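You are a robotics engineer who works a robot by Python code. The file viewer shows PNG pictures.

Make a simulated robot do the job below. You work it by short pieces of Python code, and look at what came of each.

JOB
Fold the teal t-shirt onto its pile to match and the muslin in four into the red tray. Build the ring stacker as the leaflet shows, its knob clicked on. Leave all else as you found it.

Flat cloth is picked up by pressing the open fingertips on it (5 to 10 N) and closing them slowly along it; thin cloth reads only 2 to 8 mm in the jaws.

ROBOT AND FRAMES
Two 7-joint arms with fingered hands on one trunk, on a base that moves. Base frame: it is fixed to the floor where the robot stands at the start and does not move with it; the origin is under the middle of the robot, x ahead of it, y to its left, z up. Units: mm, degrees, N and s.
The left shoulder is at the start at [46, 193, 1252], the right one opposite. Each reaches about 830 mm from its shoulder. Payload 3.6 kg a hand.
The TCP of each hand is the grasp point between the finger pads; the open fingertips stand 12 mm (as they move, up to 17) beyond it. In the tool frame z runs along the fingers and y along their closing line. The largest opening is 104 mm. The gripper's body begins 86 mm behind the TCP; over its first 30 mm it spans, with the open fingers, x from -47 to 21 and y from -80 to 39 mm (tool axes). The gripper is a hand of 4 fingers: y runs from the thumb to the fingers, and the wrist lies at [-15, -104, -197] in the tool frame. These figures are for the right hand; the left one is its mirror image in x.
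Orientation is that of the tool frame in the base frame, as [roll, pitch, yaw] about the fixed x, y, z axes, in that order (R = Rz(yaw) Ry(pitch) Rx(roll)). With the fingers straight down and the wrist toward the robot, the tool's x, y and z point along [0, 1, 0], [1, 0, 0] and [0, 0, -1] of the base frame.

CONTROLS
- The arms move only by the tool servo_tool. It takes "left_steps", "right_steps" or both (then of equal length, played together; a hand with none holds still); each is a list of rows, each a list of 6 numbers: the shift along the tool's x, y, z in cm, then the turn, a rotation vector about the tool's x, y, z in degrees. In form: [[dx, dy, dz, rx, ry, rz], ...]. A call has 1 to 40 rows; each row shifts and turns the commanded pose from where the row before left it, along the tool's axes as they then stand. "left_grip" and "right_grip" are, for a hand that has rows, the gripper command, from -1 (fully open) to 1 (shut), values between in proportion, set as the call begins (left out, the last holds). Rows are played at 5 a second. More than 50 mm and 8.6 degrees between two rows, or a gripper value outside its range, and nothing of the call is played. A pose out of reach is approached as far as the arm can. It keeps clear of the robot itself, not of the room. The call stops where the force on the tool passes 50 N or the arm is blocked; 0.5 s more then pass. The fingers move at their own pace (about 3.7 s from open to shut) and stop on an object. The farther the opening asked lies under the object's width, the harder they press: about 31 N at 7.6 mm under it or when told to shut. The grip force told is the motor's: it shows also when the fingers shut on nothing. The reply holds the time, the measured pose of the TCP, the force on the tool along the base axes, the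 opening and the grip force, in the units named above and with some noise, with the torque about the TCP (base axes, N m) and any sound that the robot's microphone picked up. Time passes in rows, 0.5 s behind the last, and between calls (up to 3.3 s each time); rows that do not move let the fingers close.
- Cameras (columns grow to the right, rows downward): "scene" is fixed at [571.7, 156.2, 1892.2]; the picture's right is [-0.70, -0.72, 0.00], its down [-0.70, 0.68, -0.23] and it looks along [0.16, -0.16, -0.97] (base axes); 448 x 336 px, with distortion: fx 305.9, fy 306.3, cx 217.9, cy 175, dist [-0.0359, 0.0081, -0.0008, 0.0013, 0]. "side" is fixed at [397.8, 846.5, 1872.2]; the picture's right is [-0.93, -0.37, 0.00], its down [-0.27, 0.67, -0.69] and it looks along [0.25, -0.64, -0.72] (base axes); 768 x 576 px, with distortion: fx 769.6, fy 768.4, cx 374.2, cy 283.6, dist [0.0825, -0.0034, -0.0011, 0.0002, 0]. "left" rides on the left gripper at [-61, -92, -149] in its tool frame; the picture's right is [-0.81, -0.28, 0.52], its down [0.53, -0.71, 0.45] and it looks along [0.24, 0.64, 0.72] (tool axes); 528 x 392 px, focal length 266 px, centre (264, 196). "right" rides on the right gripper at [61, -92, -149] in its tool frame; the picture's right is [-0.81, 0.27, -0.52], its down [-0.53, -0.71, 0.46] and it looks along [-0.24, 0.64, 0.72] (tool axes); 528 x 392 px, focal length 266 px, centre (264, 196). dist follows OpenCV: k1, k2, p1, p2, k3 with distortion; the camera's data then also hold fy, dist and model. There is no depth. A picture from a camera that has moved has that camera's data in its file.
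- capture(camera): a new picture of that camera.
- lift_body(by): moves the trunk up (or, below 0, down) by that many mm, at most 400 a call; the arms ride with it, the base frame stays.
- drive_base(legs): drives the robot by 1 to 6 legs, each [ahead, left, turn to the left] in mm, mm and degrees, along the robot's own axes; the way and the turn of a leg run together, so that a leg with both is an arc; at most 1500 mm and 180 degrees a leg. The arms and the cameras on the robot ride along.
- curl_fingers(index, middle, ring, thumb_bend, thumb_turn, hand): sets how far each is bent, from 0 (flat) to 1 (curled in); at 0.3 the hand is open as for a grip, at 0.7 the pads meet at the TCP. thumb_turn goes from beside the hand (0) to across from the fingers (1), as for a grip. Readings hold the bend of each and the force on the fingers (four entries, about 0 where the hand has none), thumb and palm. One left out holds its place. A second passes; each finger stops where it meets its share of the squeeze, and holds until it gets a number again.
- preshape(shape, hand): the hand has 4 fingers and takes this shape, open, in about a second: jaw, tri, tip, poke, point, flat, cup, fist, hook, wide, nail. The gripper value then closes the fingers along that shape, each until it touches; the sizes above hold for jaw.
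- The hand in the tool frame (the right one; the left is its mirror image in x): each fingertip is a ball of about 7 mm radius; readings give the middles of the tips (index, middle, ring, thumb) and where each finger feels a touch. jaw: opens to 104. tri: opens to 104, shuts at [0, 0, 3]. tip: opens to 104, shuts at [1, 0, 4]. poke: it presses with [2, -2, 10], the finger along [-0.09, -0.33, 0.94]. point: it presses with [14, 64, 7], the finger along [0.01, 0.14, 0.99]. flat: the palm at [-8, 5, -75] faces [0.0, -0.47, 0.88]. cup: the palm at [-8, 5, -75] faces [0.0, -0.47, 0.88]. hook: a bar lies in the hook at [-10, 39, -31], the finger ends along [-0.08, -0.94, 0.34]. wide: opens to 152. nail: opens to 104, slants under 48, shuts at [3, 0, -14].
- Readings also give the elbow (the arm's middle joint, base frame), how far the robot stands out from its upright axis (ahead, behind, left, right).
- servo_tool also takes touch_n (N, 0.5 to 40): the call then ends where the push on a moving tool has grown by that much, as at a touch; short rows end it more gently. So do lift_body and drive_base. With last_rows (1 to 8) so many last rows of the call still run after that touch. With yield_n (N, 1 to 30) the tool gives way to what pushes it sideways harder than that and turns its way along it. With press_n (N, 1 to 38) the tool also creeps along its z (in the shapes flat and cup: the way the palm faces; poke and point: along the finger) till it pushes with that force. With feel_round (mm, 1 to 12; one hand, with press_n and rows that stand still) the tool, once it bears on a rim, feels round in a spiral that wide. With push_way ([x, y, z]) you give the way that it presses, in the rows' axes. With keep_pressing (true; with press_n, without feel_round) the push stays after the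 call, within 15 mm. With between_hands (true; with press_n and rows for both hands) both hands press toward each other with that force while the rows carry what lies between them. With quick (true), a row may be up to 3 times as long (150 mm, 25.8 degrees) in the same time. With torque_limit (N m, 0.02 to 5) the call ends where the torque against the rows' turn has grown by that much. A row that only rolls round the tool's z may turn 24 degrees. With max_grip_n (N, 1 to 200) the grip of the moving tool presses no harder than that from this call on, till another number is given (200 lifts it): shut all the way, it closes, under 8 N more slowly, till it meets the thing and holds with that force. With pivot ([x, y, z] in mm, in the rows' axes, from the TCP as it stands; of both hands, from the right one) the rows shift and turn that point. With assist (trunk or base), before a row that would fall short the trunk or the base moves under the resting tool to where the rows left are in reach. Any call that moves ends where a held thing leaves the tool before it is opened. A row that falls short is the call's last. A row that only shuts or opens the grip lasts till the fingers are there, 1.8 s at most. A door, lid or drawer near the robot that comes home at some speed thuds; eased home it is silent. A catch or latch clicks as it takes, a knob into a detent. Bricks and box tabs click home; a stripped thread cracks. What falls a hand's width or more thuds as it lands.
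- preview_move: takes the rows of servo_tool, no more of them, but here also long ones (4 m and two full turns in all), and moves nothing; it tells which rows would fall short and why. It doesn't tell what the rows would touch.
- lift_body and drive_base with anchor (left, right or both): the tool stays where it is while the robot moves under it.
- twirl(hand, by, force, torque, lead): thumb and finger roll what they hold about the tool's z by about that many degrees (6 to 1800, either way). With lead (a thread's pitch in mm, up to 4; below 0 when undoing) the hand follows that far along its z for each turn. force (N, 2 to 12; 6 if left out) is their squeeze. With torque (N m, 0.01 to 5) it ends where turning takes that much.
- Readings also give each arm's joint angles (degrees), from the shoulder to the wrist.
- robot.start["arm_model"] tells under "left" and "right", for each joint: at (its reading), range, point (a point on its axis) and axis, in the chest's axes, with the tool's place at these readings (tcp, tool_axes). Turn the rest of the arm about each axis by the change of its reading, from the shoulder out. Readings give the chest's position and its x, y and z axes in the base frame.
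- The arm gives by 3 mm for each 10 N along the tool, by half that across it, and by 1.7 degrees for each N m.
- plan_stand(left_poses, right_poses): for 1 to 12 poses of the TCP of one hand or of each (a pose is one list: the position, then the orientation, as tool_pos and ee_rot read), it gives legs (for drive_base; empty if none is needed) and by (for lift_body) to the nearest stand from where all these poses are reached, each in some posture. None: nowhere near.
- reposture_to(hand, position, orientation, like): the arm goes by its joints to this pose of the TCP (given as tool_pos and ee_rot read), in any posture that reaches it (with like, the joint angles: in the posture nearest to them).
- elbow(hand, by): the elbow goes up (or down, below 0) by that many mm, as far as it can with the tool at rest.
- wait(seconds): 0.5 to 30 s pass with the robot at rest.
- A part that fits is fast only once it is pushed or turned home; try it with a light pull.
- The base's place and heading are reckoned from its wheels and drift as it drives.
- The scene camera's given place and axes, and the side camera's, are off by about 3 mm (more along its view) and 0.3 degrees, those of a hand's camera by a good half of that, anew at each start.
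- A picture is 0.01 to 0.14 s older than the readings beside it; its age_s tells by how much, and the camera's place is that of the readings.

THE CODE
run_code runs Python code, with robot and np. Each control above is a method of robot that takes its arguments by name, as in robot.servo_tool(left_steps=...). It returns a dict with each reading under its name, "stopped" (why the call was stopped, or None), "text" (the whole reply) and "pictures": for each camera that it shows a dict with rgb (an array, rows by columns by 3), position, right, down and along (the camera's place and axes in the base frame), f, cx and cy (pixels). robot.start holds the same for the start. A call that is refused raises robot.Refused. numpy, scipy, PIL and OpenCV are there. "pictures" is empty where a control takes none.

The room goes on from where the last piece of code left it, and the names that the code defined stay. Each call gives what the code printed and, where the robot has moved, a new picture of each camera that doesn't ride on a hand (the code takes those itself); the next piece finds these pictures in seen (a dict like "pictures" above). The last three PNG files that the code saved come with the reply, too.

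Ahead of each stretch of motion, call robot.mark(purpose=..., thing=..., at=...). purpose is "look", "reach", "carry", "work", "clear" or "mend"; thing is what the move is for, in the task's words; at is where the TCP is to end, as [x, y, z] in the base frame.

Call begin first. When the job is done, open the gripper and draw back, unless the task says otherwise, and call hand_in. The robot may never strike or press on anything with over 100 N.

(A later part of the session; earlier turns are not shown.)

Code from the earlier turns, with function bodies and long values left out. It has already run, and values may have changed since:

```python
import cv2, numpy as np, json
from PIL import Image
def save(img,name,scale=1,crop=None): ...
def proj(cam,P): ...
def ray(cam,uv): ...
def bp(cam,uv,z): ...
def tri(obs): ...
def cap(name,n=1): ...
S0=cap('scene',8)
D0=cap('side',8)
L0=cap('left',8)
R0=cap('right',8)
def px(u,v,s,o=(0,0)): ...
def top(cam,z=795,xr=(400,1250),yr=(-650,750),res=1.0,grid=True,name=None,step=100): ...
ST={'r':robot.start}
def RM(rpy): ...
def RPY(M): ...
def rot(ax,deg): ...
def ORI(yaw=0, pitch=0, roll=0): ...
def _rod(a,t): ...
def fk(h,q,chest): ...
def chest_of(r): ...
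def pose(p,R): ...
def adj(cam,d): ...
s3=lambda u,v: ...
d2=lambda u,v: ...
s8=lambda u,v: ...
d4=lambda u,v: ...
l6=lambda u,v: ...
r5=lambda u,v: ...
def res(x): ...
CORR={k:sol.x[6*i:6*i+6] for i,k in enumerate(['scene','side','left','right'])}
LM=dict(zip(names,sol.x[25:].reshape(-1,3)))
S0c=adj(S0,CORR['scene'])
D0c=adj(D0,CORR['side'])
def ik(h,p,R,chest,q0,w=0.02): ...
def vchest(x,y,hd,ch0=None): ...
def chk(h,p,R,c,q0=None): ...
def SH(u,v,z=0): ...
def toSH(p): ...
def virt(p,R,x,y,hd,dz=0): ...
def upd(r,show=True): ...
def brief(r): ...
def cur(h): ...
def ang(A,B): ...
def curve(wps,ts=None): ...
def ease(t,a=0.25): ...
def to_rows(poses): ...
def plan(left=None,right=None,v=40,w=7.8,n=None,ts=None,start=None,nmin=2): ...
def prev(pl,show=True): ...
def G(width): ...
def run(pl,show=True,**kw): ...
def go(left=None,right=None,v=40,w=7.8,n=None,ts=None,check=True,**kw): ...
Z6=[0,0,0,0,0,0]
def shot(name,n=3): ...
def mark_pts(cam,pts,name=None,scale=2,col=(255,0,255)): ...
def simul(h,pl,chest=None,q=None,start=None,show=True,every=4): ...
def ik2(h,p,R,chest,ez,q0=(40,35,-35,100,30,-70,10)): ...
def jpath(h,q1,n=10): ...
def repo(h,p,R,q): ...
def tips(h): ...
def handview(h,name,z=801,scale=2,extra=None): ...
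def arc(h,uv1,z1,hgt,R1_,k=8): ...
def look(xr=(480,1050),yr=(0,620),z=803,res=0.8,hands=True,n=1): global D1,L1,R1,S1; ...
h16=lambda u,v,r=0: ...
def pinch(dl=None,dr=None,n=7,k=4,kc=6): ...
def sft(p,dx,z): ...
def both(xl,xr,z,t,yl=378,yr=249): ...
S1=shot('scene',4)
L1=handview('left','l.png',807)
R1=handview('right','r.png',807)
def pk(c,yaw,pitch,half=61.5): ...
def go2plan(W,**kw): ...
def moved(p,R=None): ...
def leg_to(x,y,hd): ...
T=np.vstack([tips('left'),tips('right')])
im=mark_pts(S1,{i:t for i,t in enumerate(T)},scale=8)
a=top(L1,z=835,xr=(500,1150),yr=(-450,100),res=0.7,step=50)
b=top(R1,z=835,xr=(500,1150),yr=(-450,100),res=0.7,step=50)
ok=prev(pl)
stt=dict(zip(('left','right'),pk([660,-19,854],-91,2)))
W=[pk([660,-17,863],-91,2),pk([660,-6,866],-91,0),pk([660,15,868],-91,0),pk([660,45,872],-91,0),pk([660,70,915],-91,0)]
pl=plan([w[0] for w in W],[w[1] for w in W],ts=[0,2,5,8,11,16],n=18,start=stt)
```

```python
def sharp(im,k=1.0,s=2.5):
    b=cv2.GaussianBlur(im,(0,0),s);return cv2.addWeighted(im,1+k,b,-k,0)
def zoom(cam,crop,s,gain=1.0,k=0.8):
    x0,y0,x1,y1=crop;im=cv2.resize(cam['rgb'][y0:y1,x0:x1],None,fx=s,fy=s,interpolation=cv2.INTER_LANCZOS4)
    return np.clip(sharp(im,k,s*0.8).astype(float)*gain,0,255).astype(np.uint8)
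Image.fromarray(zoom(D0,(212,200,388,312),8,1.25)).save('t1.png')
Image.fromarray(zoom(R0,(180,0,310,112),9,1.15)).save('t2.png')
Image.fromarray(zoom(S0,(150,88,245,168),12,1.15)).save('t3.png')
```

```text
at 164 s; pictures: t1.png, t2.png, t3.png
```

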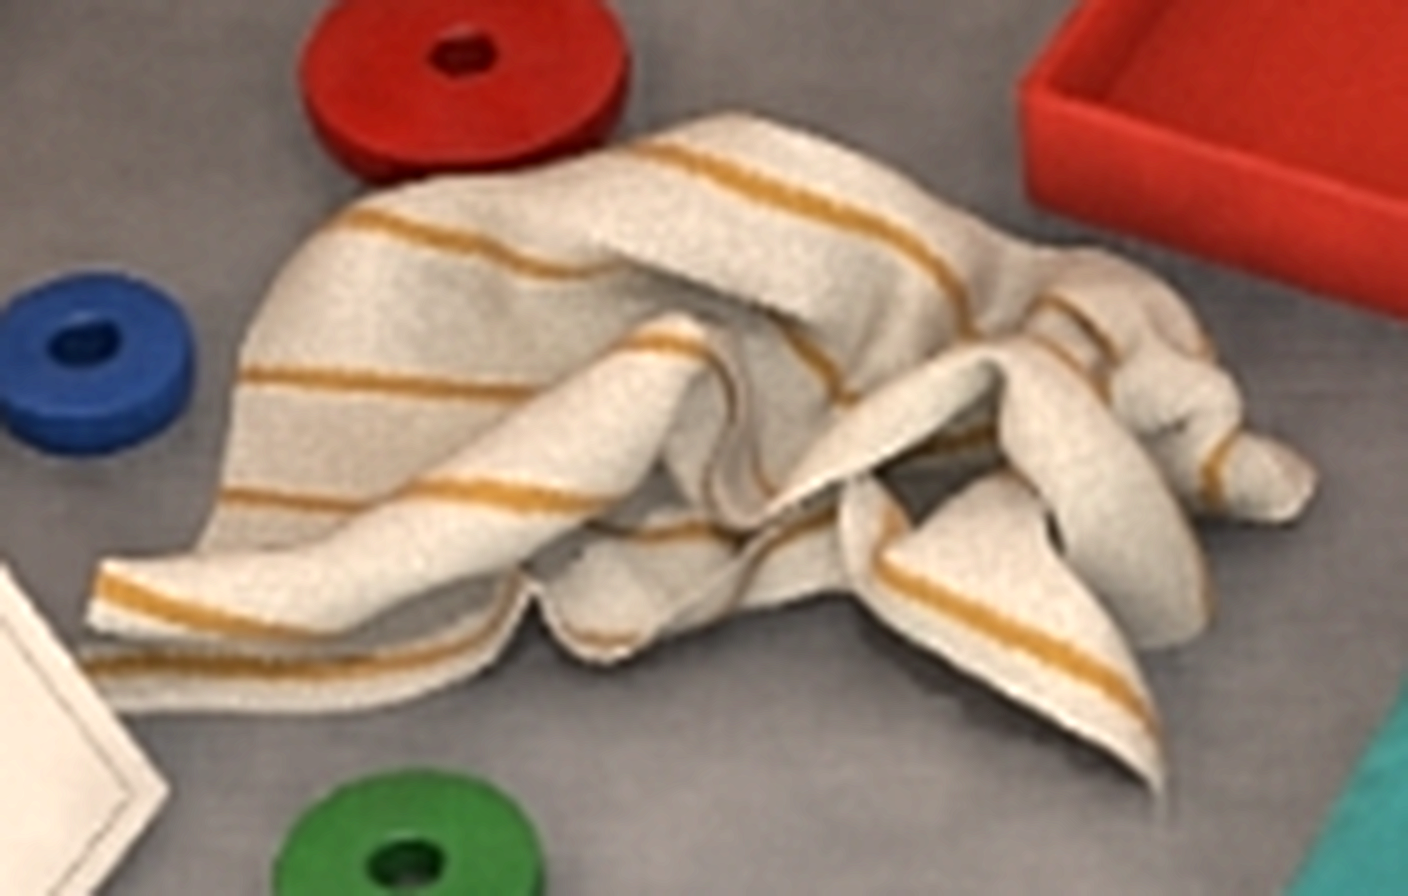

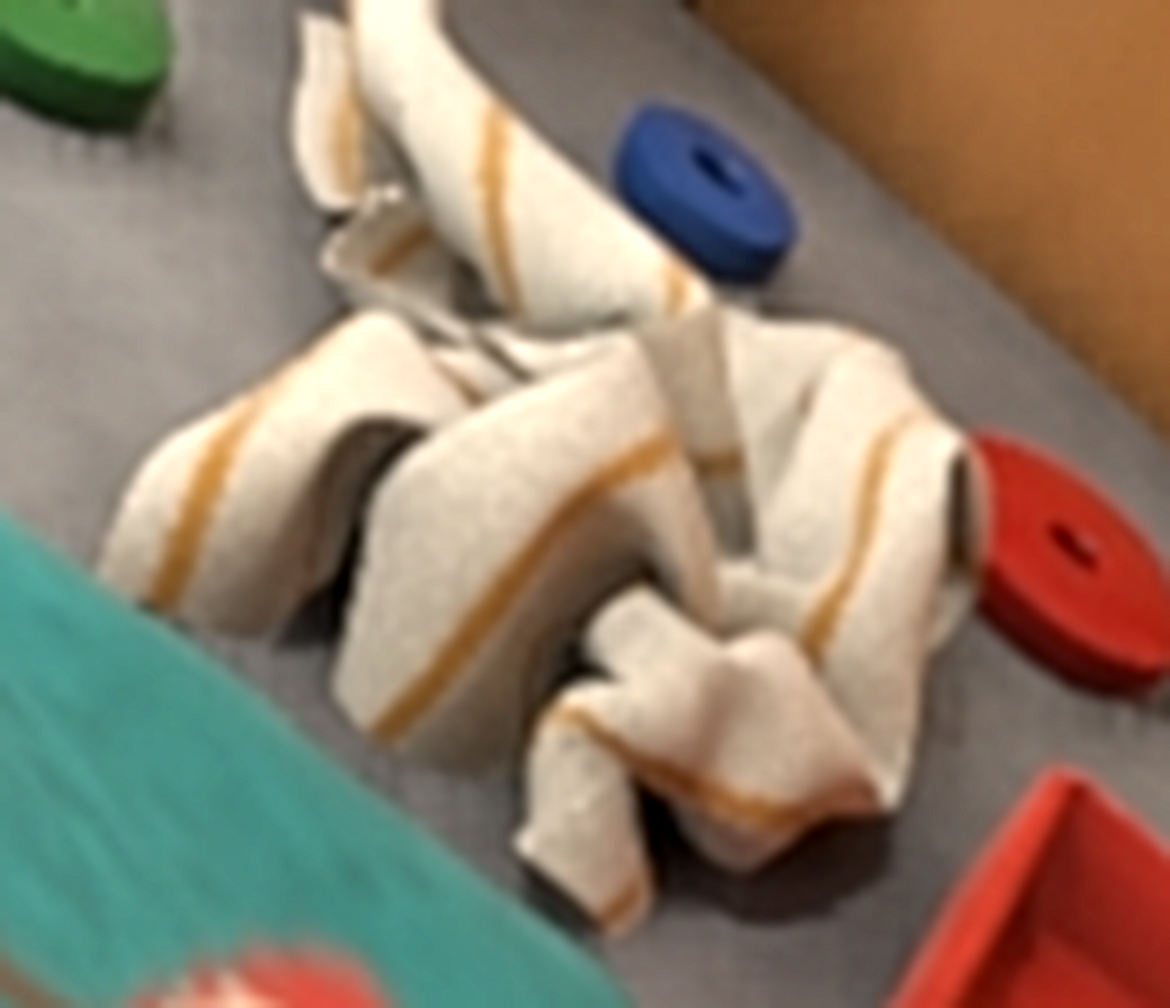

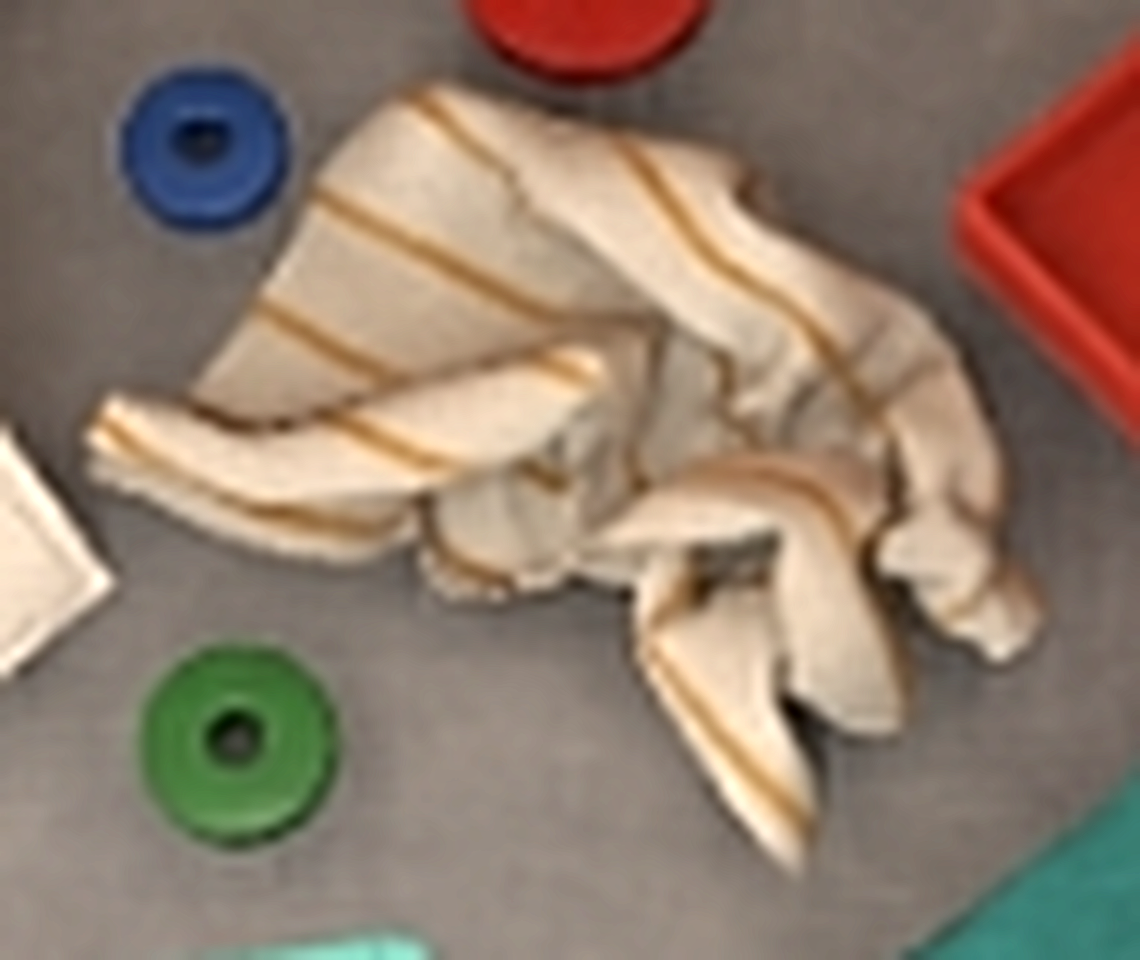

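```python
nb=(345,140,-20);bx,by,bh=ST['r']['robot x, y, heading'];cp,cR=chest_of(ST['r']);c2=moved(cp,cR)
HL=(np.array([975,15,1010.]),ORI(-70));HR=(np.array([785,-50,1010.]),ORI(-35))
def jpath2(h,q0,q1,c,n=6):
    for s in np.linspace(0,1,n+1):
        p,R,pts=fk(h,np.array(q0)+(q1-np.array(q0))*s,c);print('  ',h[0],round(s,2),p.round(),'elbow',pts[3].round())
for h,H,ez in (('left',HL,1150),('right',HR,1090)):
    q,e=ik2(h,H[0],H[1],c2,ez);print(h,q.round(),round(e,1));jpath2(h,ST['r'][h+'_joint angles'],q,c2)
# same move by servo rows
st={h:moved(*cur(h)) for h in ('left','right')}
pl=plan([HL],[HR],start=st);simul('left',pl,c2,None,st['left']);simul('right',pl,c2,None,st['right']);
```

```text
left [ 82.  22. -46.  63.  67. -71. -24.] 0.0
   l 0.0 [824. 123. 916.] elbow [ 729.  446. 1283.]
   l 0.17 [914.  27. 989.] elbow [ 742.  419. 1267.]
   l 0.33 [ 994.  -15. 1061.] elbow [ 750.  392. 1248.]
   l 0.5 [1051.  -11. 1095.] elbow [ 754.  367. 1226.]
   l 0.67 [1069.   11. 1081.] elbow [ 754.  344. 1202.]
   l 0.83 [1039.   22. 1041.] elbow [ 750.  324. 1177.]
   l 1.0 [ 975.   15. 1010.] elbow [ 741.  306. 1150.]
right [  70.   18.  -59.  113.   20. -112.   75.] 0.0
   r 0.0 [712.  73. 915.] elbow [436. -40. 973.]
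   r 0.17 [730.  55. 921.] elbow [457. -70. 983.]
   r 0.33 [746.  35. 930.] elbow [ 476. -100.  997.]
   r 0.5 [760.  14. 944.] elbow [ 494. -130. 1015.]
   r 0.67 [772.  -8. 963.] elbow [ 508. -158. 1037.]
   r 0.83 [780. -29. 985.] elbow [ 519. -185. 1062.]
   r 1.0 [ 785.  -50. 1010.] elbow [ 527. -210. 1090.]
l 0 [832. 117. 921.] [ 120.   48. -137.  101.  -38.   16.  117.] 0.0 [ 732.  439. 1287.]
l 4 [943.  38. 990.] [ 125.   28. -138.   75.  -30.   25.  134.] 0.0 [ 755.  332. 1325.]
l 6 [ 975.   15. 1010.] [ 123.   21. -137.   63.  -28.   31.  138.] 0.0 [ 756.  295. 1323.]
r 0 [716.  66. 920.] [  36.   -5.  -60.  110.  -32. -115.   69.] 0.0 [439. -44. 974.]
r 4 [769. -24. 990.] [  47.   -1.  -41.  114.  -15. -115.   49.] 0.0 [ 485.  -90. 1001.]
r 6 [ 785.  -50. 1010.] [  51.    0.  -35.  113.  -10. -115.   44.] 0.0 [ 501. -104. 1014.]
at 164 s; pictures: none, as the robot has not moved
```

```python
def unmoved(p,R):
    M=rot([0,0,1],-(nb[2]-bh));return M@(np.array(p)-[nb[0],nb[1],0])+[bx,by,0],M@R
robot.mark(purpose='reach',thing='muslin (two corners)',at=[985,10,815])
qL,_=ik2('left',*HL,c2,1150);qR,_=ik2('right',*HR,c2,1090)
r=repo('left',*unmoved(*HL),qL)
r=repo('right',*unmoved(*HR),qR)
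r=upd(robot.drive_base(legs=[leg_to(*nb)]));print(r['robot x, y, heading'])
if not r['stopped']:
    r=upd(robot.lift_body(by=-100));print(r['chest position'],r['trunk travel left (down, up)'])
L1=shot('left',4);R1=shot('right',4)
mark_pts(L1,LM,'l.png',2.4);mark_pts(R1,LM,'r.png',2.4);
```

```text
t 166.9 stopped: None
  l [812.3, -93.3, 1010.0] [179.9, 0.1, -5.1] F [0.5, 0.0, -0.3] w 30.1 gf 0.0 q [81, 22, -45, 63, 66, -72, -25] elb [722.0, 269.0, 1148.0]
  r [598.7, 70.5, 914.8] [174.3, -0.5, 19.2] F [-0.2, -0.1, 0.0] w 28.1 gf 0.0 q [35, -5, -61, 109, -33, -115, 70] elb [301.0, 85.0, 974.0]
t 168.6 stopped: None
  l [812.4, -93.5, 1009.8] [179.9, 0.0, -5.1] F [0.0, 0.1, 0.1] w 30.1 gf 0.1 q [81, 22, -45, 63, 66, -72, -24] elb [723.0, 269.0, 1147.0]
  r [612.8, -71.7, 1010.1] [179.9, -0.1, 29.9] F [-0.4, -0.1, -0.1] w 28.1 gf 0.0 q [69, 17, -57, 113, 18, -113, 73] elb [312.0, -102.0, 1083.0]
t 170.6 stopped: None
  l [975.1, 10.1, 1009.8] [180.0, 0.0, 19.7] F [0.1, -0.3, -0.3] w 30.1 gf 0.1 q [81, 22, -45, 63, 66, -72, -25] elb [742.0, 302.0, 1148.0]
  r [784.6, -53.2, 1009.7] [179.9, -0.1, 54.6] F [-0.2, -0.1, -0.3] w 28.1 gf 0.1 q [69, 17, -57, 113, 18, -113, 73] elb [523.0, -206.0, 1083.0]
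[345.2, 141.9, -20.2]
t 172.4 stopped: None
  l [974.6, 10.7, 911.5] [179.8, -0.1, 19.7] F [0.1, 0.0, -0.7] w 30.1 gf 0.1 q [84, 20, -32, 76, 56, -82, -22] elb [754.0, 295.0, 1001.0]
  r [784.4, -52.8, 910.6] [179.6, -0.1, 54.6] F [-0.5, 0.2, -0.3] w 28.1 gf 0.1 q [88, 22, -66, 120, 27, -115, 85] elb [560.0, -242.0, 1007.0]
[397.1, 120.8, 1163.9] [-387.0, 149.0]
at 172 s; pictures: scene, side, l.png, r.png
```

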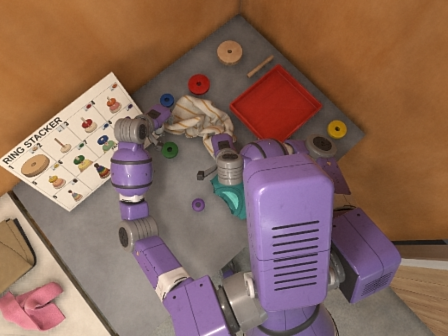

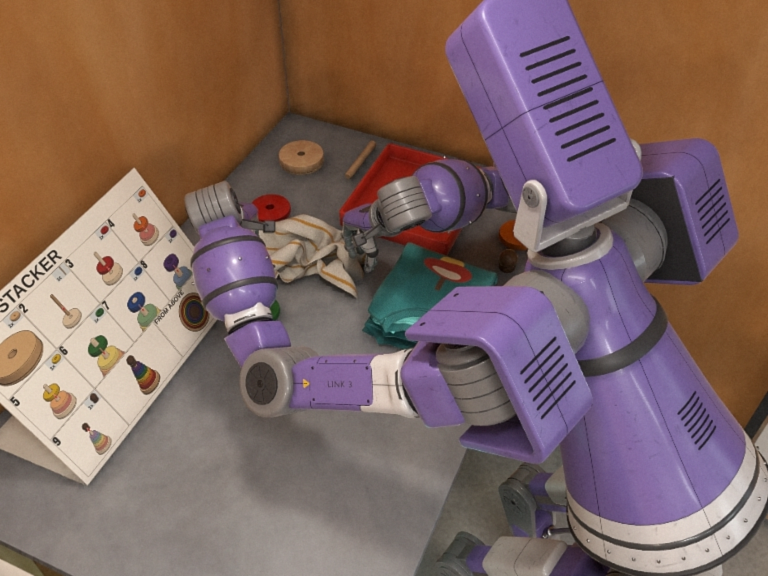

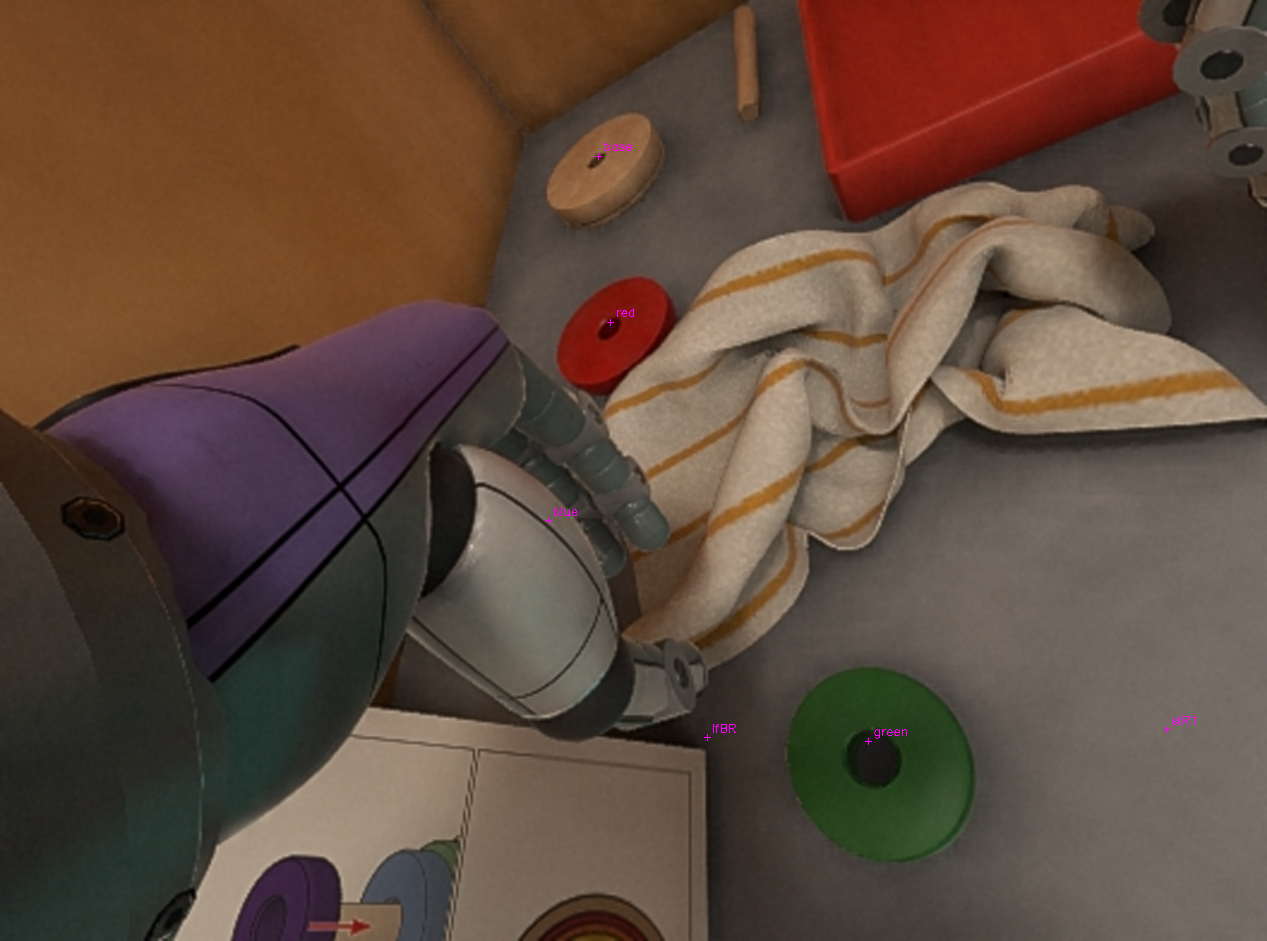

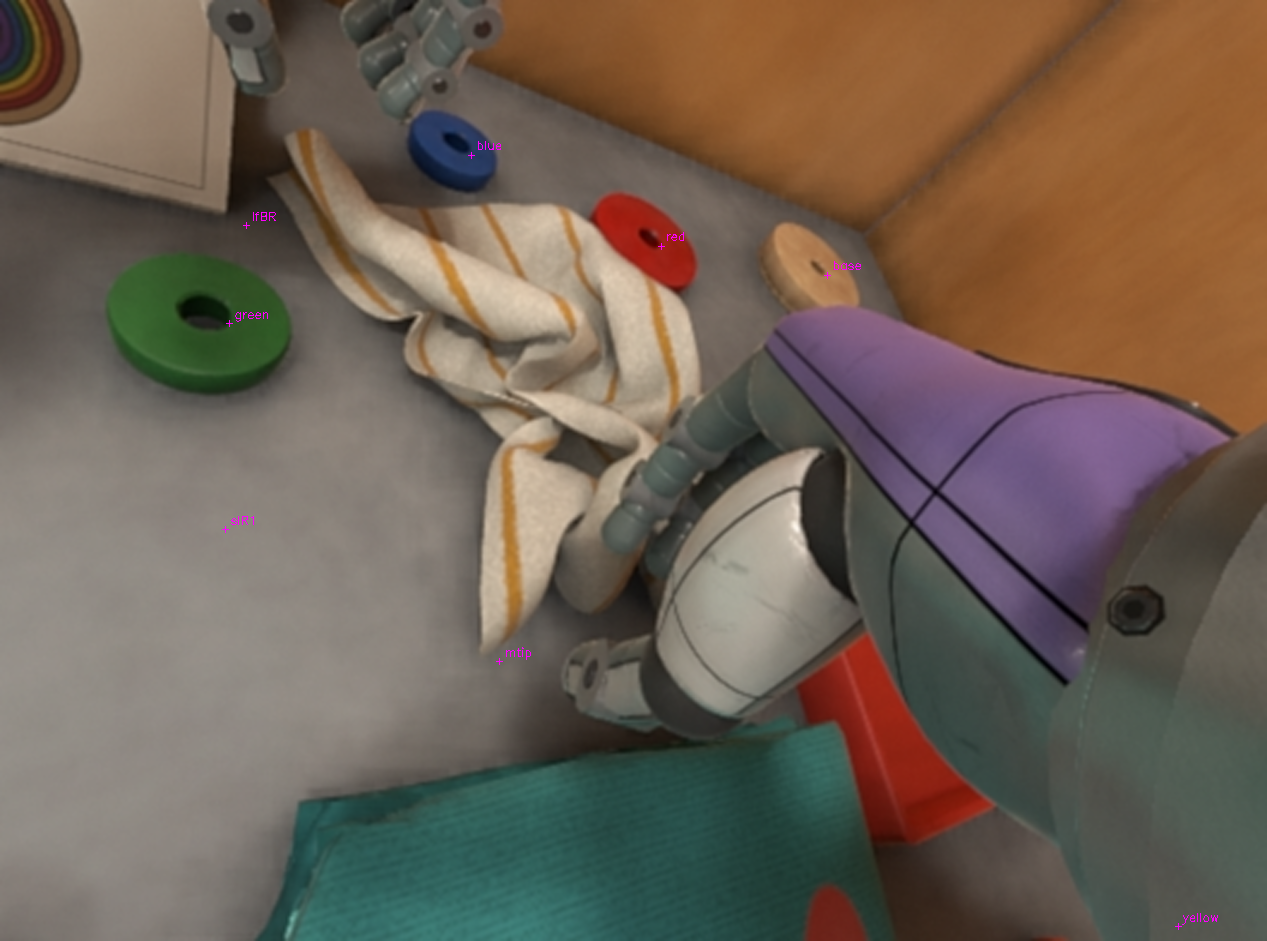

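```python
p24=lambda u,v:px(u,v,2.4)
for c,n,uv in [(L1,'green',p24(874,758)),(R1,'green',p24(203,311)),(L1,'lfBR',p24(706,750)),(R1,'lfBR',p24(225,213)),(R1,'blue',p24(456,142)),(R1,'red',p24(651,238)),(L1,'red',p24(609,327)),(L1,'base',p24(596,161)),(R1,'mtip',p24(483,657))]:
    print(n,(bp(c,uv,LM[n][2])-LM[n]).round(1))
print('green',tri([(L1,p24(874,758)),(R1,p24(203,311))]))
print('lfBR',tri([(L1,p24(706,750)),(R1,p24(225,213))]))
print('B on table',bp(R1,p24(268,178),802).round(),'z812',bp(R1,p24(268,178),812).round())
print('ridge',tri([(L1,p24(790,524)),(R1,p24(418,312))]))
print('upper fold (world)',tri([(S0c,px(108,405,12,(150,88))),(D0c,px(100,570,8,(212,200)))]))
R1c=dict(R1);R1c['position']=R1['position']-[0,7,0]
print('upper fold',tri([(R1c,p24(305,130)),(D0c,px(103,580,8,(212,200))),(S0c,px(105,420,12,(150,88)))]))
print('B',tri([(R1c,p24(268,178)),(S0c,px(92,470,12,(150,88))),(adj(L0,CORR['left']),d2(616,75))]))
Image.fromarray(zoom(R1,(90,35,230,170),8,1.2)).save('t1.png')
Image.fromarray(np.hstack([top(c,z=803,xr=(760,1130),yr=(-200,90),res=0.45,step=50) for c in (L1,R1)])).save('t2.png')
```

```text
green [-1.   5.6  0. ]
green [4.5 8.9 0. ]
lfBR [0.6 4.8 0. ]
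lfBR [5.  8.3 0. ]
blue [7.4 8.6 0. ]
red [5.  7.2 0. ]
red [0.9 4.4 0. ]
base [1.9 5.6 0. ]
mtip [2.7 6.8 0. ]
green (array([936.5,  45.8, 824.2]), array([1.1, 1.1]))
lfBR (array([1002.9,   37.9,  812.7]), array([1.2, 1.2]))
B on table [1044.   20.  802.] z812 [1032.   22.  812.]
ridge (array([952.2, -39.7, 828.2]), array([4.2, 4.2]))
upper fold (world) (array([1040.3,   -4.2,  833.6]), array([0., 0.]))
upper fold (array([1035. ,    2. ,  840.1]), array([1.3, 1.4, 1.4]))
B (array([1042.6,   10.6,  800.4]), array([3.4, 1.5, 2.1]))
at 172 s; pictures: t1.png, t2.png
```

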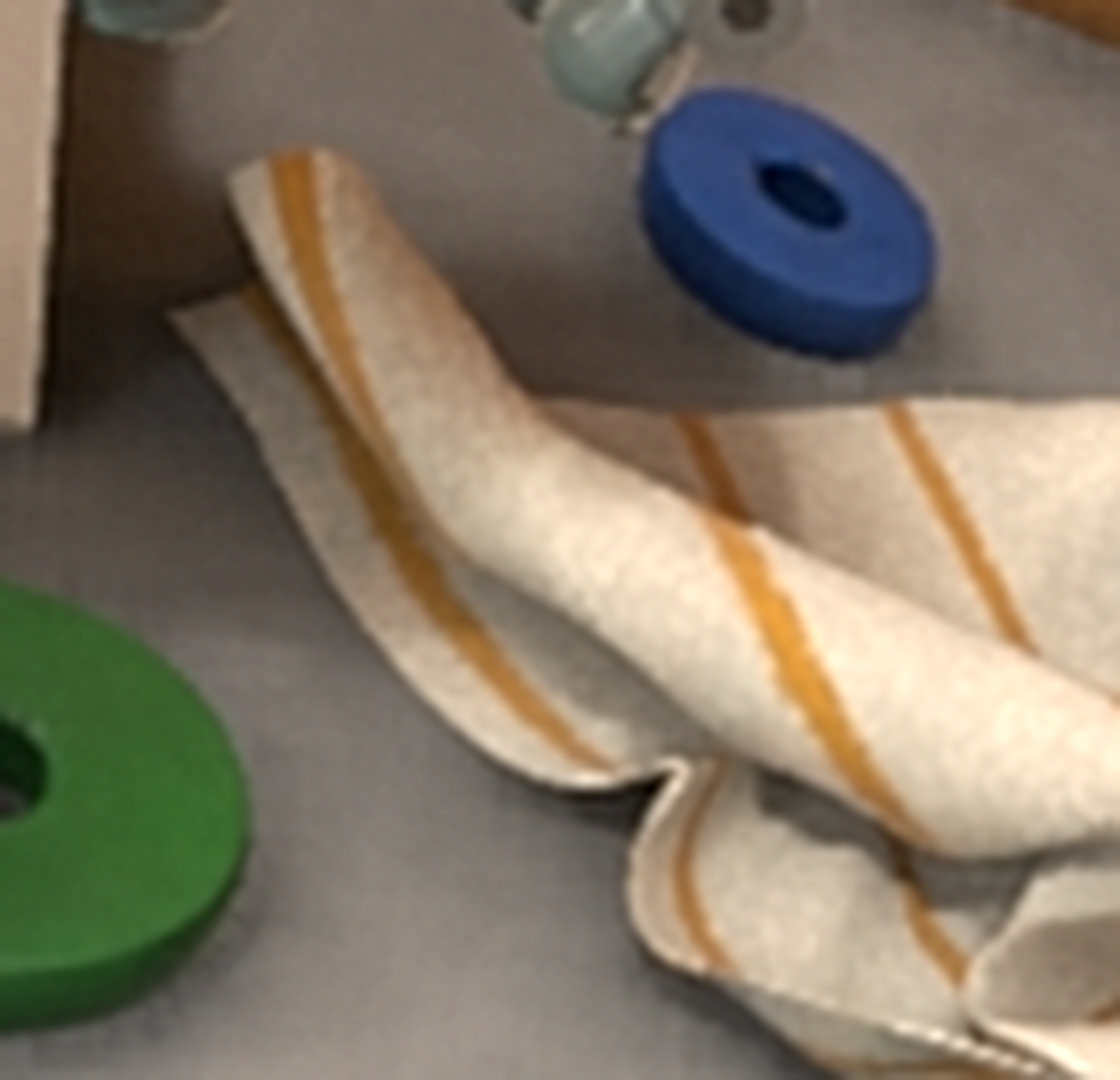

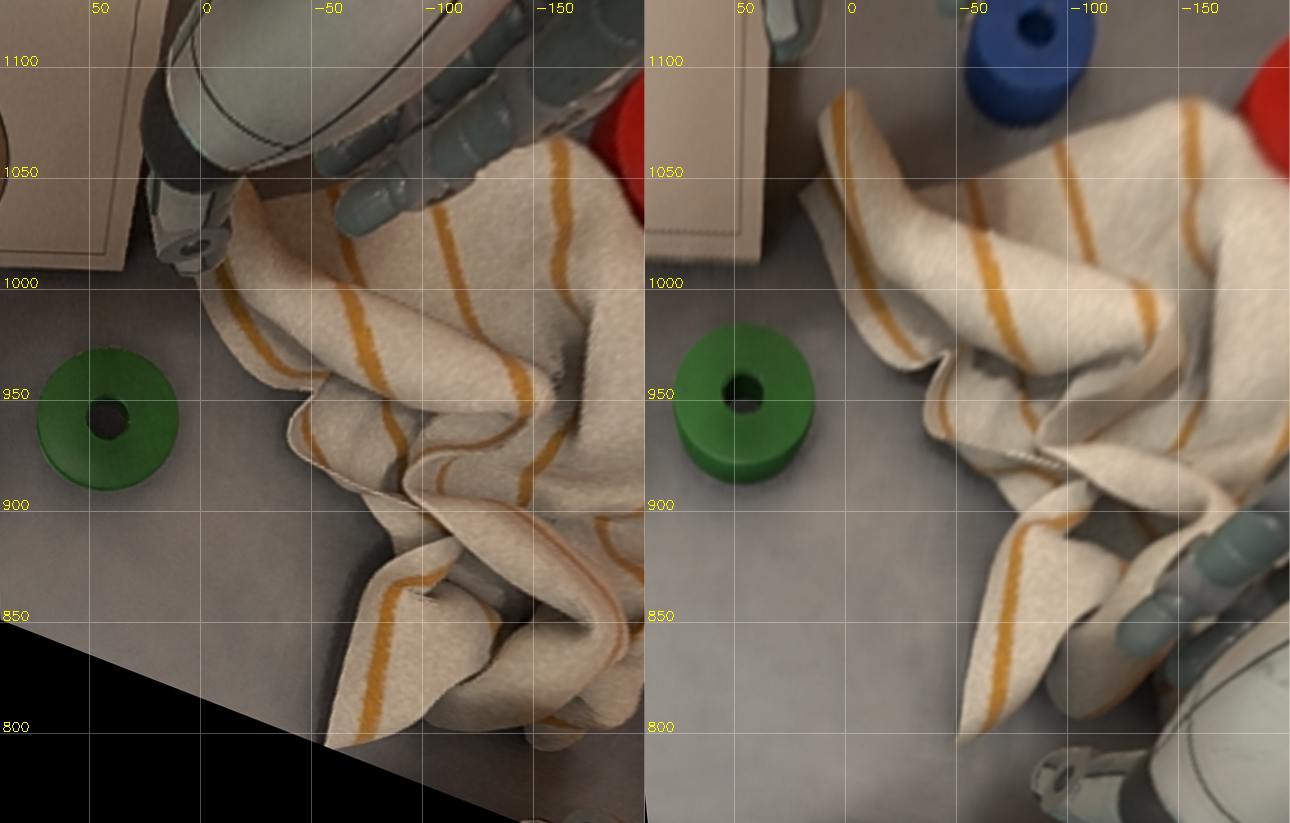

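```python
robot.mark(purpose='reach',thing='muslin (near corner)',at=[816,-67,813])
for yaw in (-50,-40,-30):
    Rg=(np.array([816,-67,830.]),ORI(yaw))
    pl=plan(right=[(Rg[0]+[-6,3,30],Rg[1]),Rg],v=25)
    if prev(pl): break
print(yaw);simul('right',pl,every=20)
r=run(pl,right_grip=G(36));print(tips('right').round())
R1=handview('right','r.png',802);L1=shot('left');mark_pts(L1,{n:[t[0],t[1],802] for n,t in zip('imrt',tips('right'))},'l.png');
```

```text
rows 6 every row is in reach
-50
r 0 [788. -54. 907.] [  88.   22.  -67.  119.   27. -115.   87.] 0.0 [ 561. -241. 1007.]
r 5 [816. -67. 830.] [  83.   18.  -71.  104.   19. -110.   95.] 0.0 [ 558. -219.  980.]
t 174.0 stopped: None
  l [975.0, 10.5, 910.1] [179.8, 0.0, 19.7] F [0.2, 0.0, 0.3] w 30.1 gf 0.1 q [84, 20, -32, 76, 56, -82, -22] elb [754.0, 295.0, 1000.0]
  r [815.2, -66.8, 828.7] [-179.6, 0.1, 40.0] F [-0.7, -0.1, 0.2] w 34.0 gf 0.2 q [82, 18, -71, 104, 19, -110, 95] elb [557.0, -218.0, 978.0]
  * right joints allow a turn about the tool's z of : [80.0, -250.0]
[[ 835.  -83.  824.]
 [ 822.  -93.  825.]
 [ 810. -104.  828.]
 [ 799.  -47.  826.]]
at 174 s; pictures: scene, side, r.png, l.png
```

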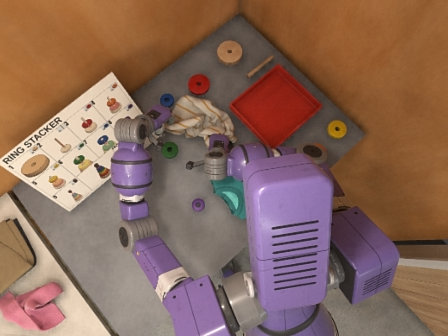

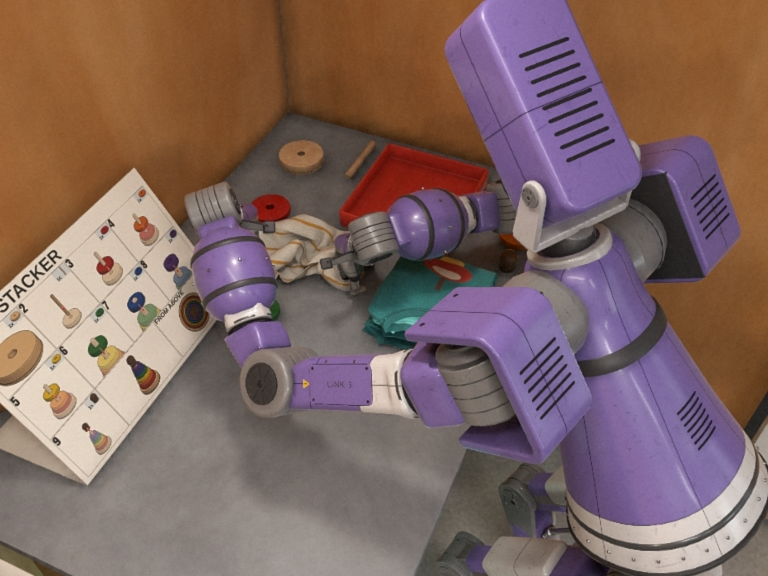

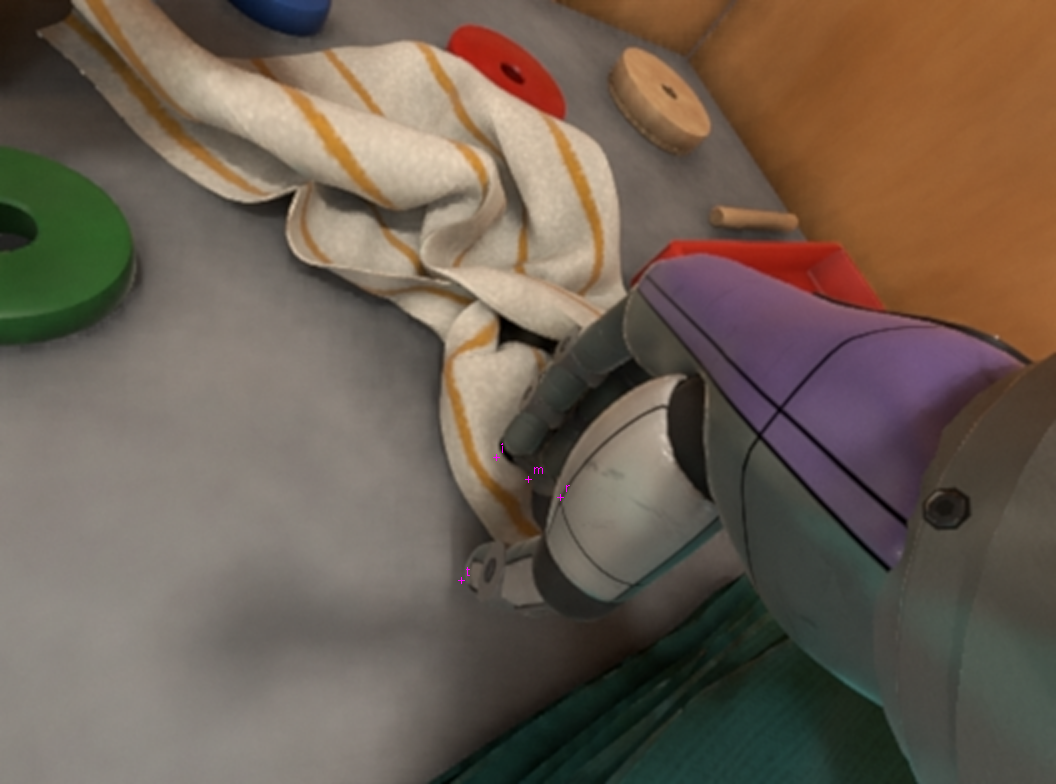

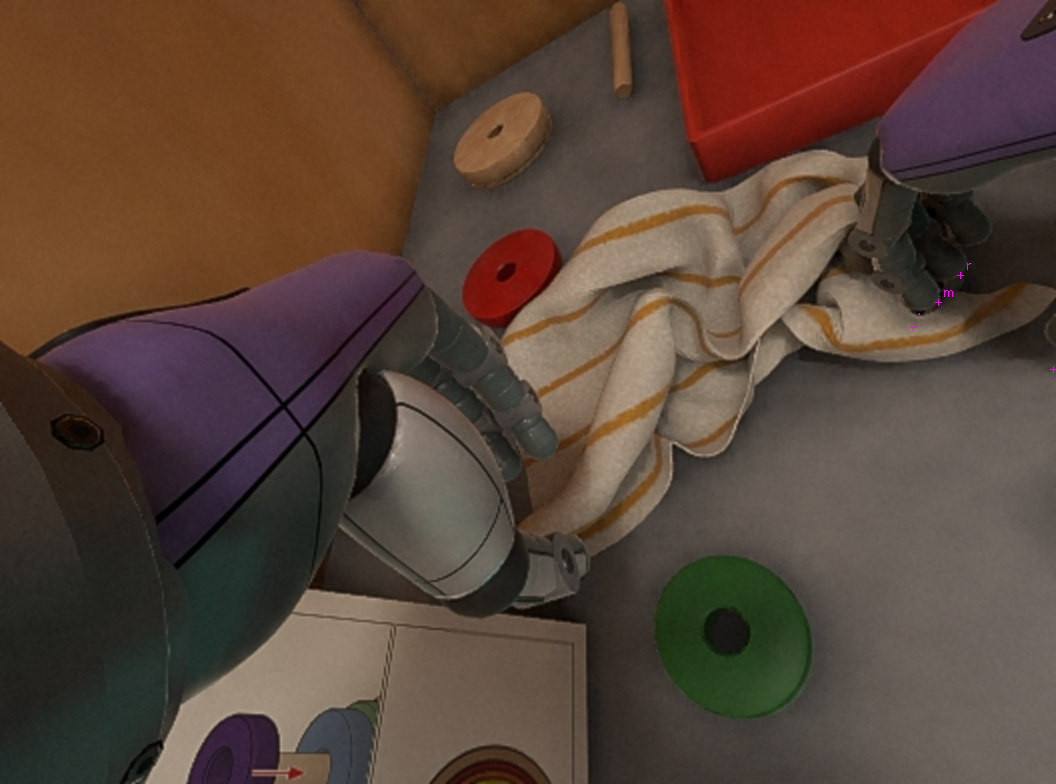

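```python
for z in (802,812,822): print(z,'tip',bp(L1,d2(1053,293),z).round(),'edge L',bp(L1,[d2(1000,340),d2(940,358)],z).round().tolist(),'edge R',bp(R1,[d2(494,541),d2(460,495),d2(442,440)],z).round().tolist())
D1=shot('side',4)
Image.fromarray(zoom(D1,(300,230,400,310),10,1.2)).save('t1.png')
```

```text
802 tip [786. -81. 802.] edge L [[809.0, -65.0, 802.0], [831.0, -64.0, 802.0]] edge R [[806.0, -65.0, 802.0], [827.0, -60.0, 802.0], [849.0, -63.0, 802.0]]
812 tip [789. -75. 812.] edge L [[812.0, -60.0, 812.0], [833.0, -58.0, 812.0]] edge R [[806.0, -59.0, 812.0], [825.0, -55.0, 812.0], [847.0, -57.0, 812.0]]
822 tip [793. -69. 822.] edge L [[815.0, -54.0, 822.0], [835.0, -53.0, 822.0]] edge R [[806.0, -53.0, 822.0], [824.0, -49.0, 822.0], [844.0, -51.0, 822.0]]
at 174 s; pictures: t1.png
```

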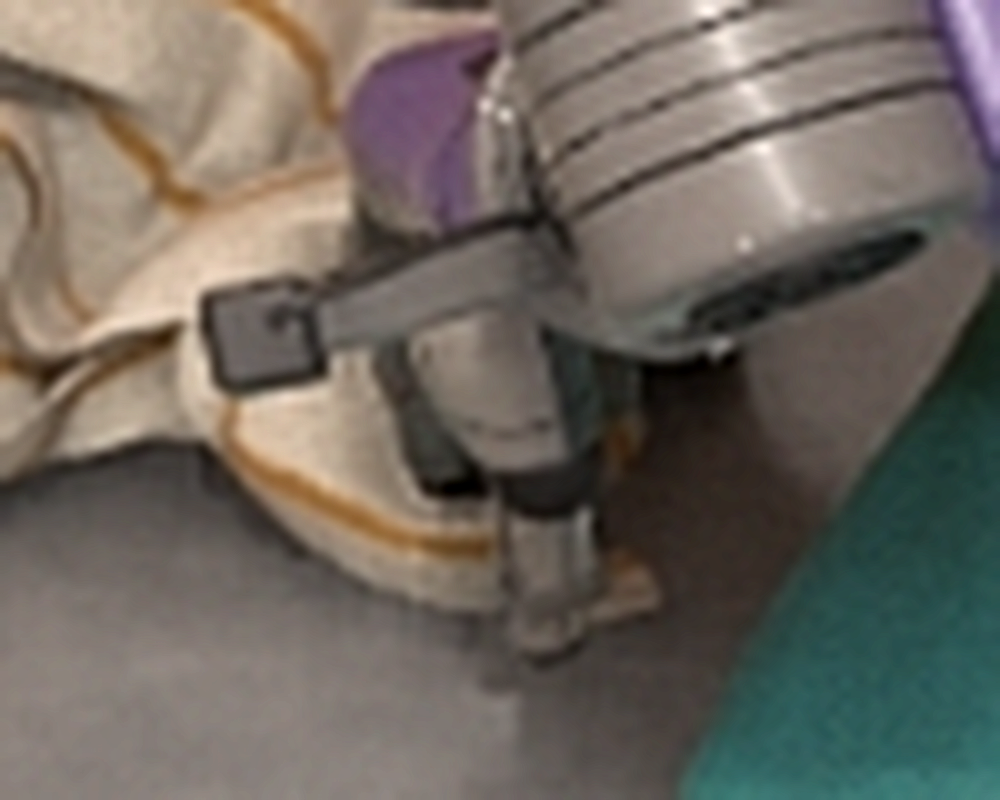

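```python
r=upd(robot.servo_tool(right_steps=[[-0.7,0.3,0.3,0,0,0],[-0.1,0,0.8,0,0,0]]+[Z6]*5,press_n=7,max_grip_n=25))
r=upd(robot.servo_tool(right_steps=[Z6]*8,right_grip=1,press_n=7))
print(r['right_fingertips'])
pR,RR=cur('right')
robot.mark(purpose='carry',thing='muslin',at=[800,-20,1300])
r=go(right=[(pR+[2,2,30],RR),(pR+[12,8,90],ORI(-45,12))],v=22)
print(r['right_fingertips'])
look(xr=(700,1130),yr=(-300,120),res=0.6)
```

```text
t 175.9 stopped: None
  l [974.5, 10.7, 910.3] [179.8, -0.1, 19.7] F [0.2, -0.2, -0.3] w 30.1 gf 0.0 q [84, 20, -32, 76, 56, -82, -22] elb [754.0, 295.0, 1000.0]
  r [812.6, -74.3, 814.0] [179.8, -0.4, 40.1] F [0.2, 0.5, 8.8] w 34.6 gf 0.0 q [81, 20, -71, 104, 18, -107, 95] elb [548.0, -224.0, 972.0]
  * left_mean force : [0.18, -0.07, -0.08]
  * right_mean force : [0.6, 0.09, 6.81]
  * right joints allow a turn about the tool's z of : [80.0, -250.0]
t 179.3 stopped: None
  l [974.6, 10.7, 910.2] [179.8, -0.1, 19.7] F [0.2, -0.1, -0.2] w 30.1 gf 0.0 q [84, 20, -32, 76, 56, -82, -22] elb [754.0, 295.0, 1000.0]
  r [812.0, -74.4, 815.1] [-179.7, -0.3, 40.1] F [-0.3, 0.8, 6.5] w 0.0 gf 25.5 q [81, 20, -71, 104, 18, -108, 95] elb [548.0, -224.0, 972.0]
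  * left_mean force : [0.16, -0.12, -0.11]
  * right_mean force : [-0.48, 0.72, 6.73]
  * right joints allow a turn about the tool's z of : [80.0, -250.0]
[[6.2, 5.5, 5.4], [-10.7, -6.7, 1.5], [-27.2, 0.1, 1.0], [0.0, -2.0, 3.7]]
t 180.9 stopped: None
  l [974.9, 10.4, 910.0] [179.9, 0.0, 19.7] F [0.2, 0.0, 0.0] w 30.1 gf 0.0 q [84, 20, -32, 76, 56, -82, -22] elb [754.0, 295.0, 1000.0]
  r [823.6, -65.8, 901.5] [167.9, 0.4, 44.5] F [0.1, -0.2, 0.0] w 0.0 gf 24.8 q [94, 18, -79, 112, 19, -115, 98] elb [584.0, -229.0, 1030.0]
  * right joints allow a turn about the tool's z of : [0.0, -260.0]
[[6.2, 5.5, 5.4], [-10.1, -5.9, 0.9], [-27.2, 0.1, 1.0], [-1.5, -1.2, 3.0]]
at 181 s; pictures: scene, side, t1.png, h.png
```

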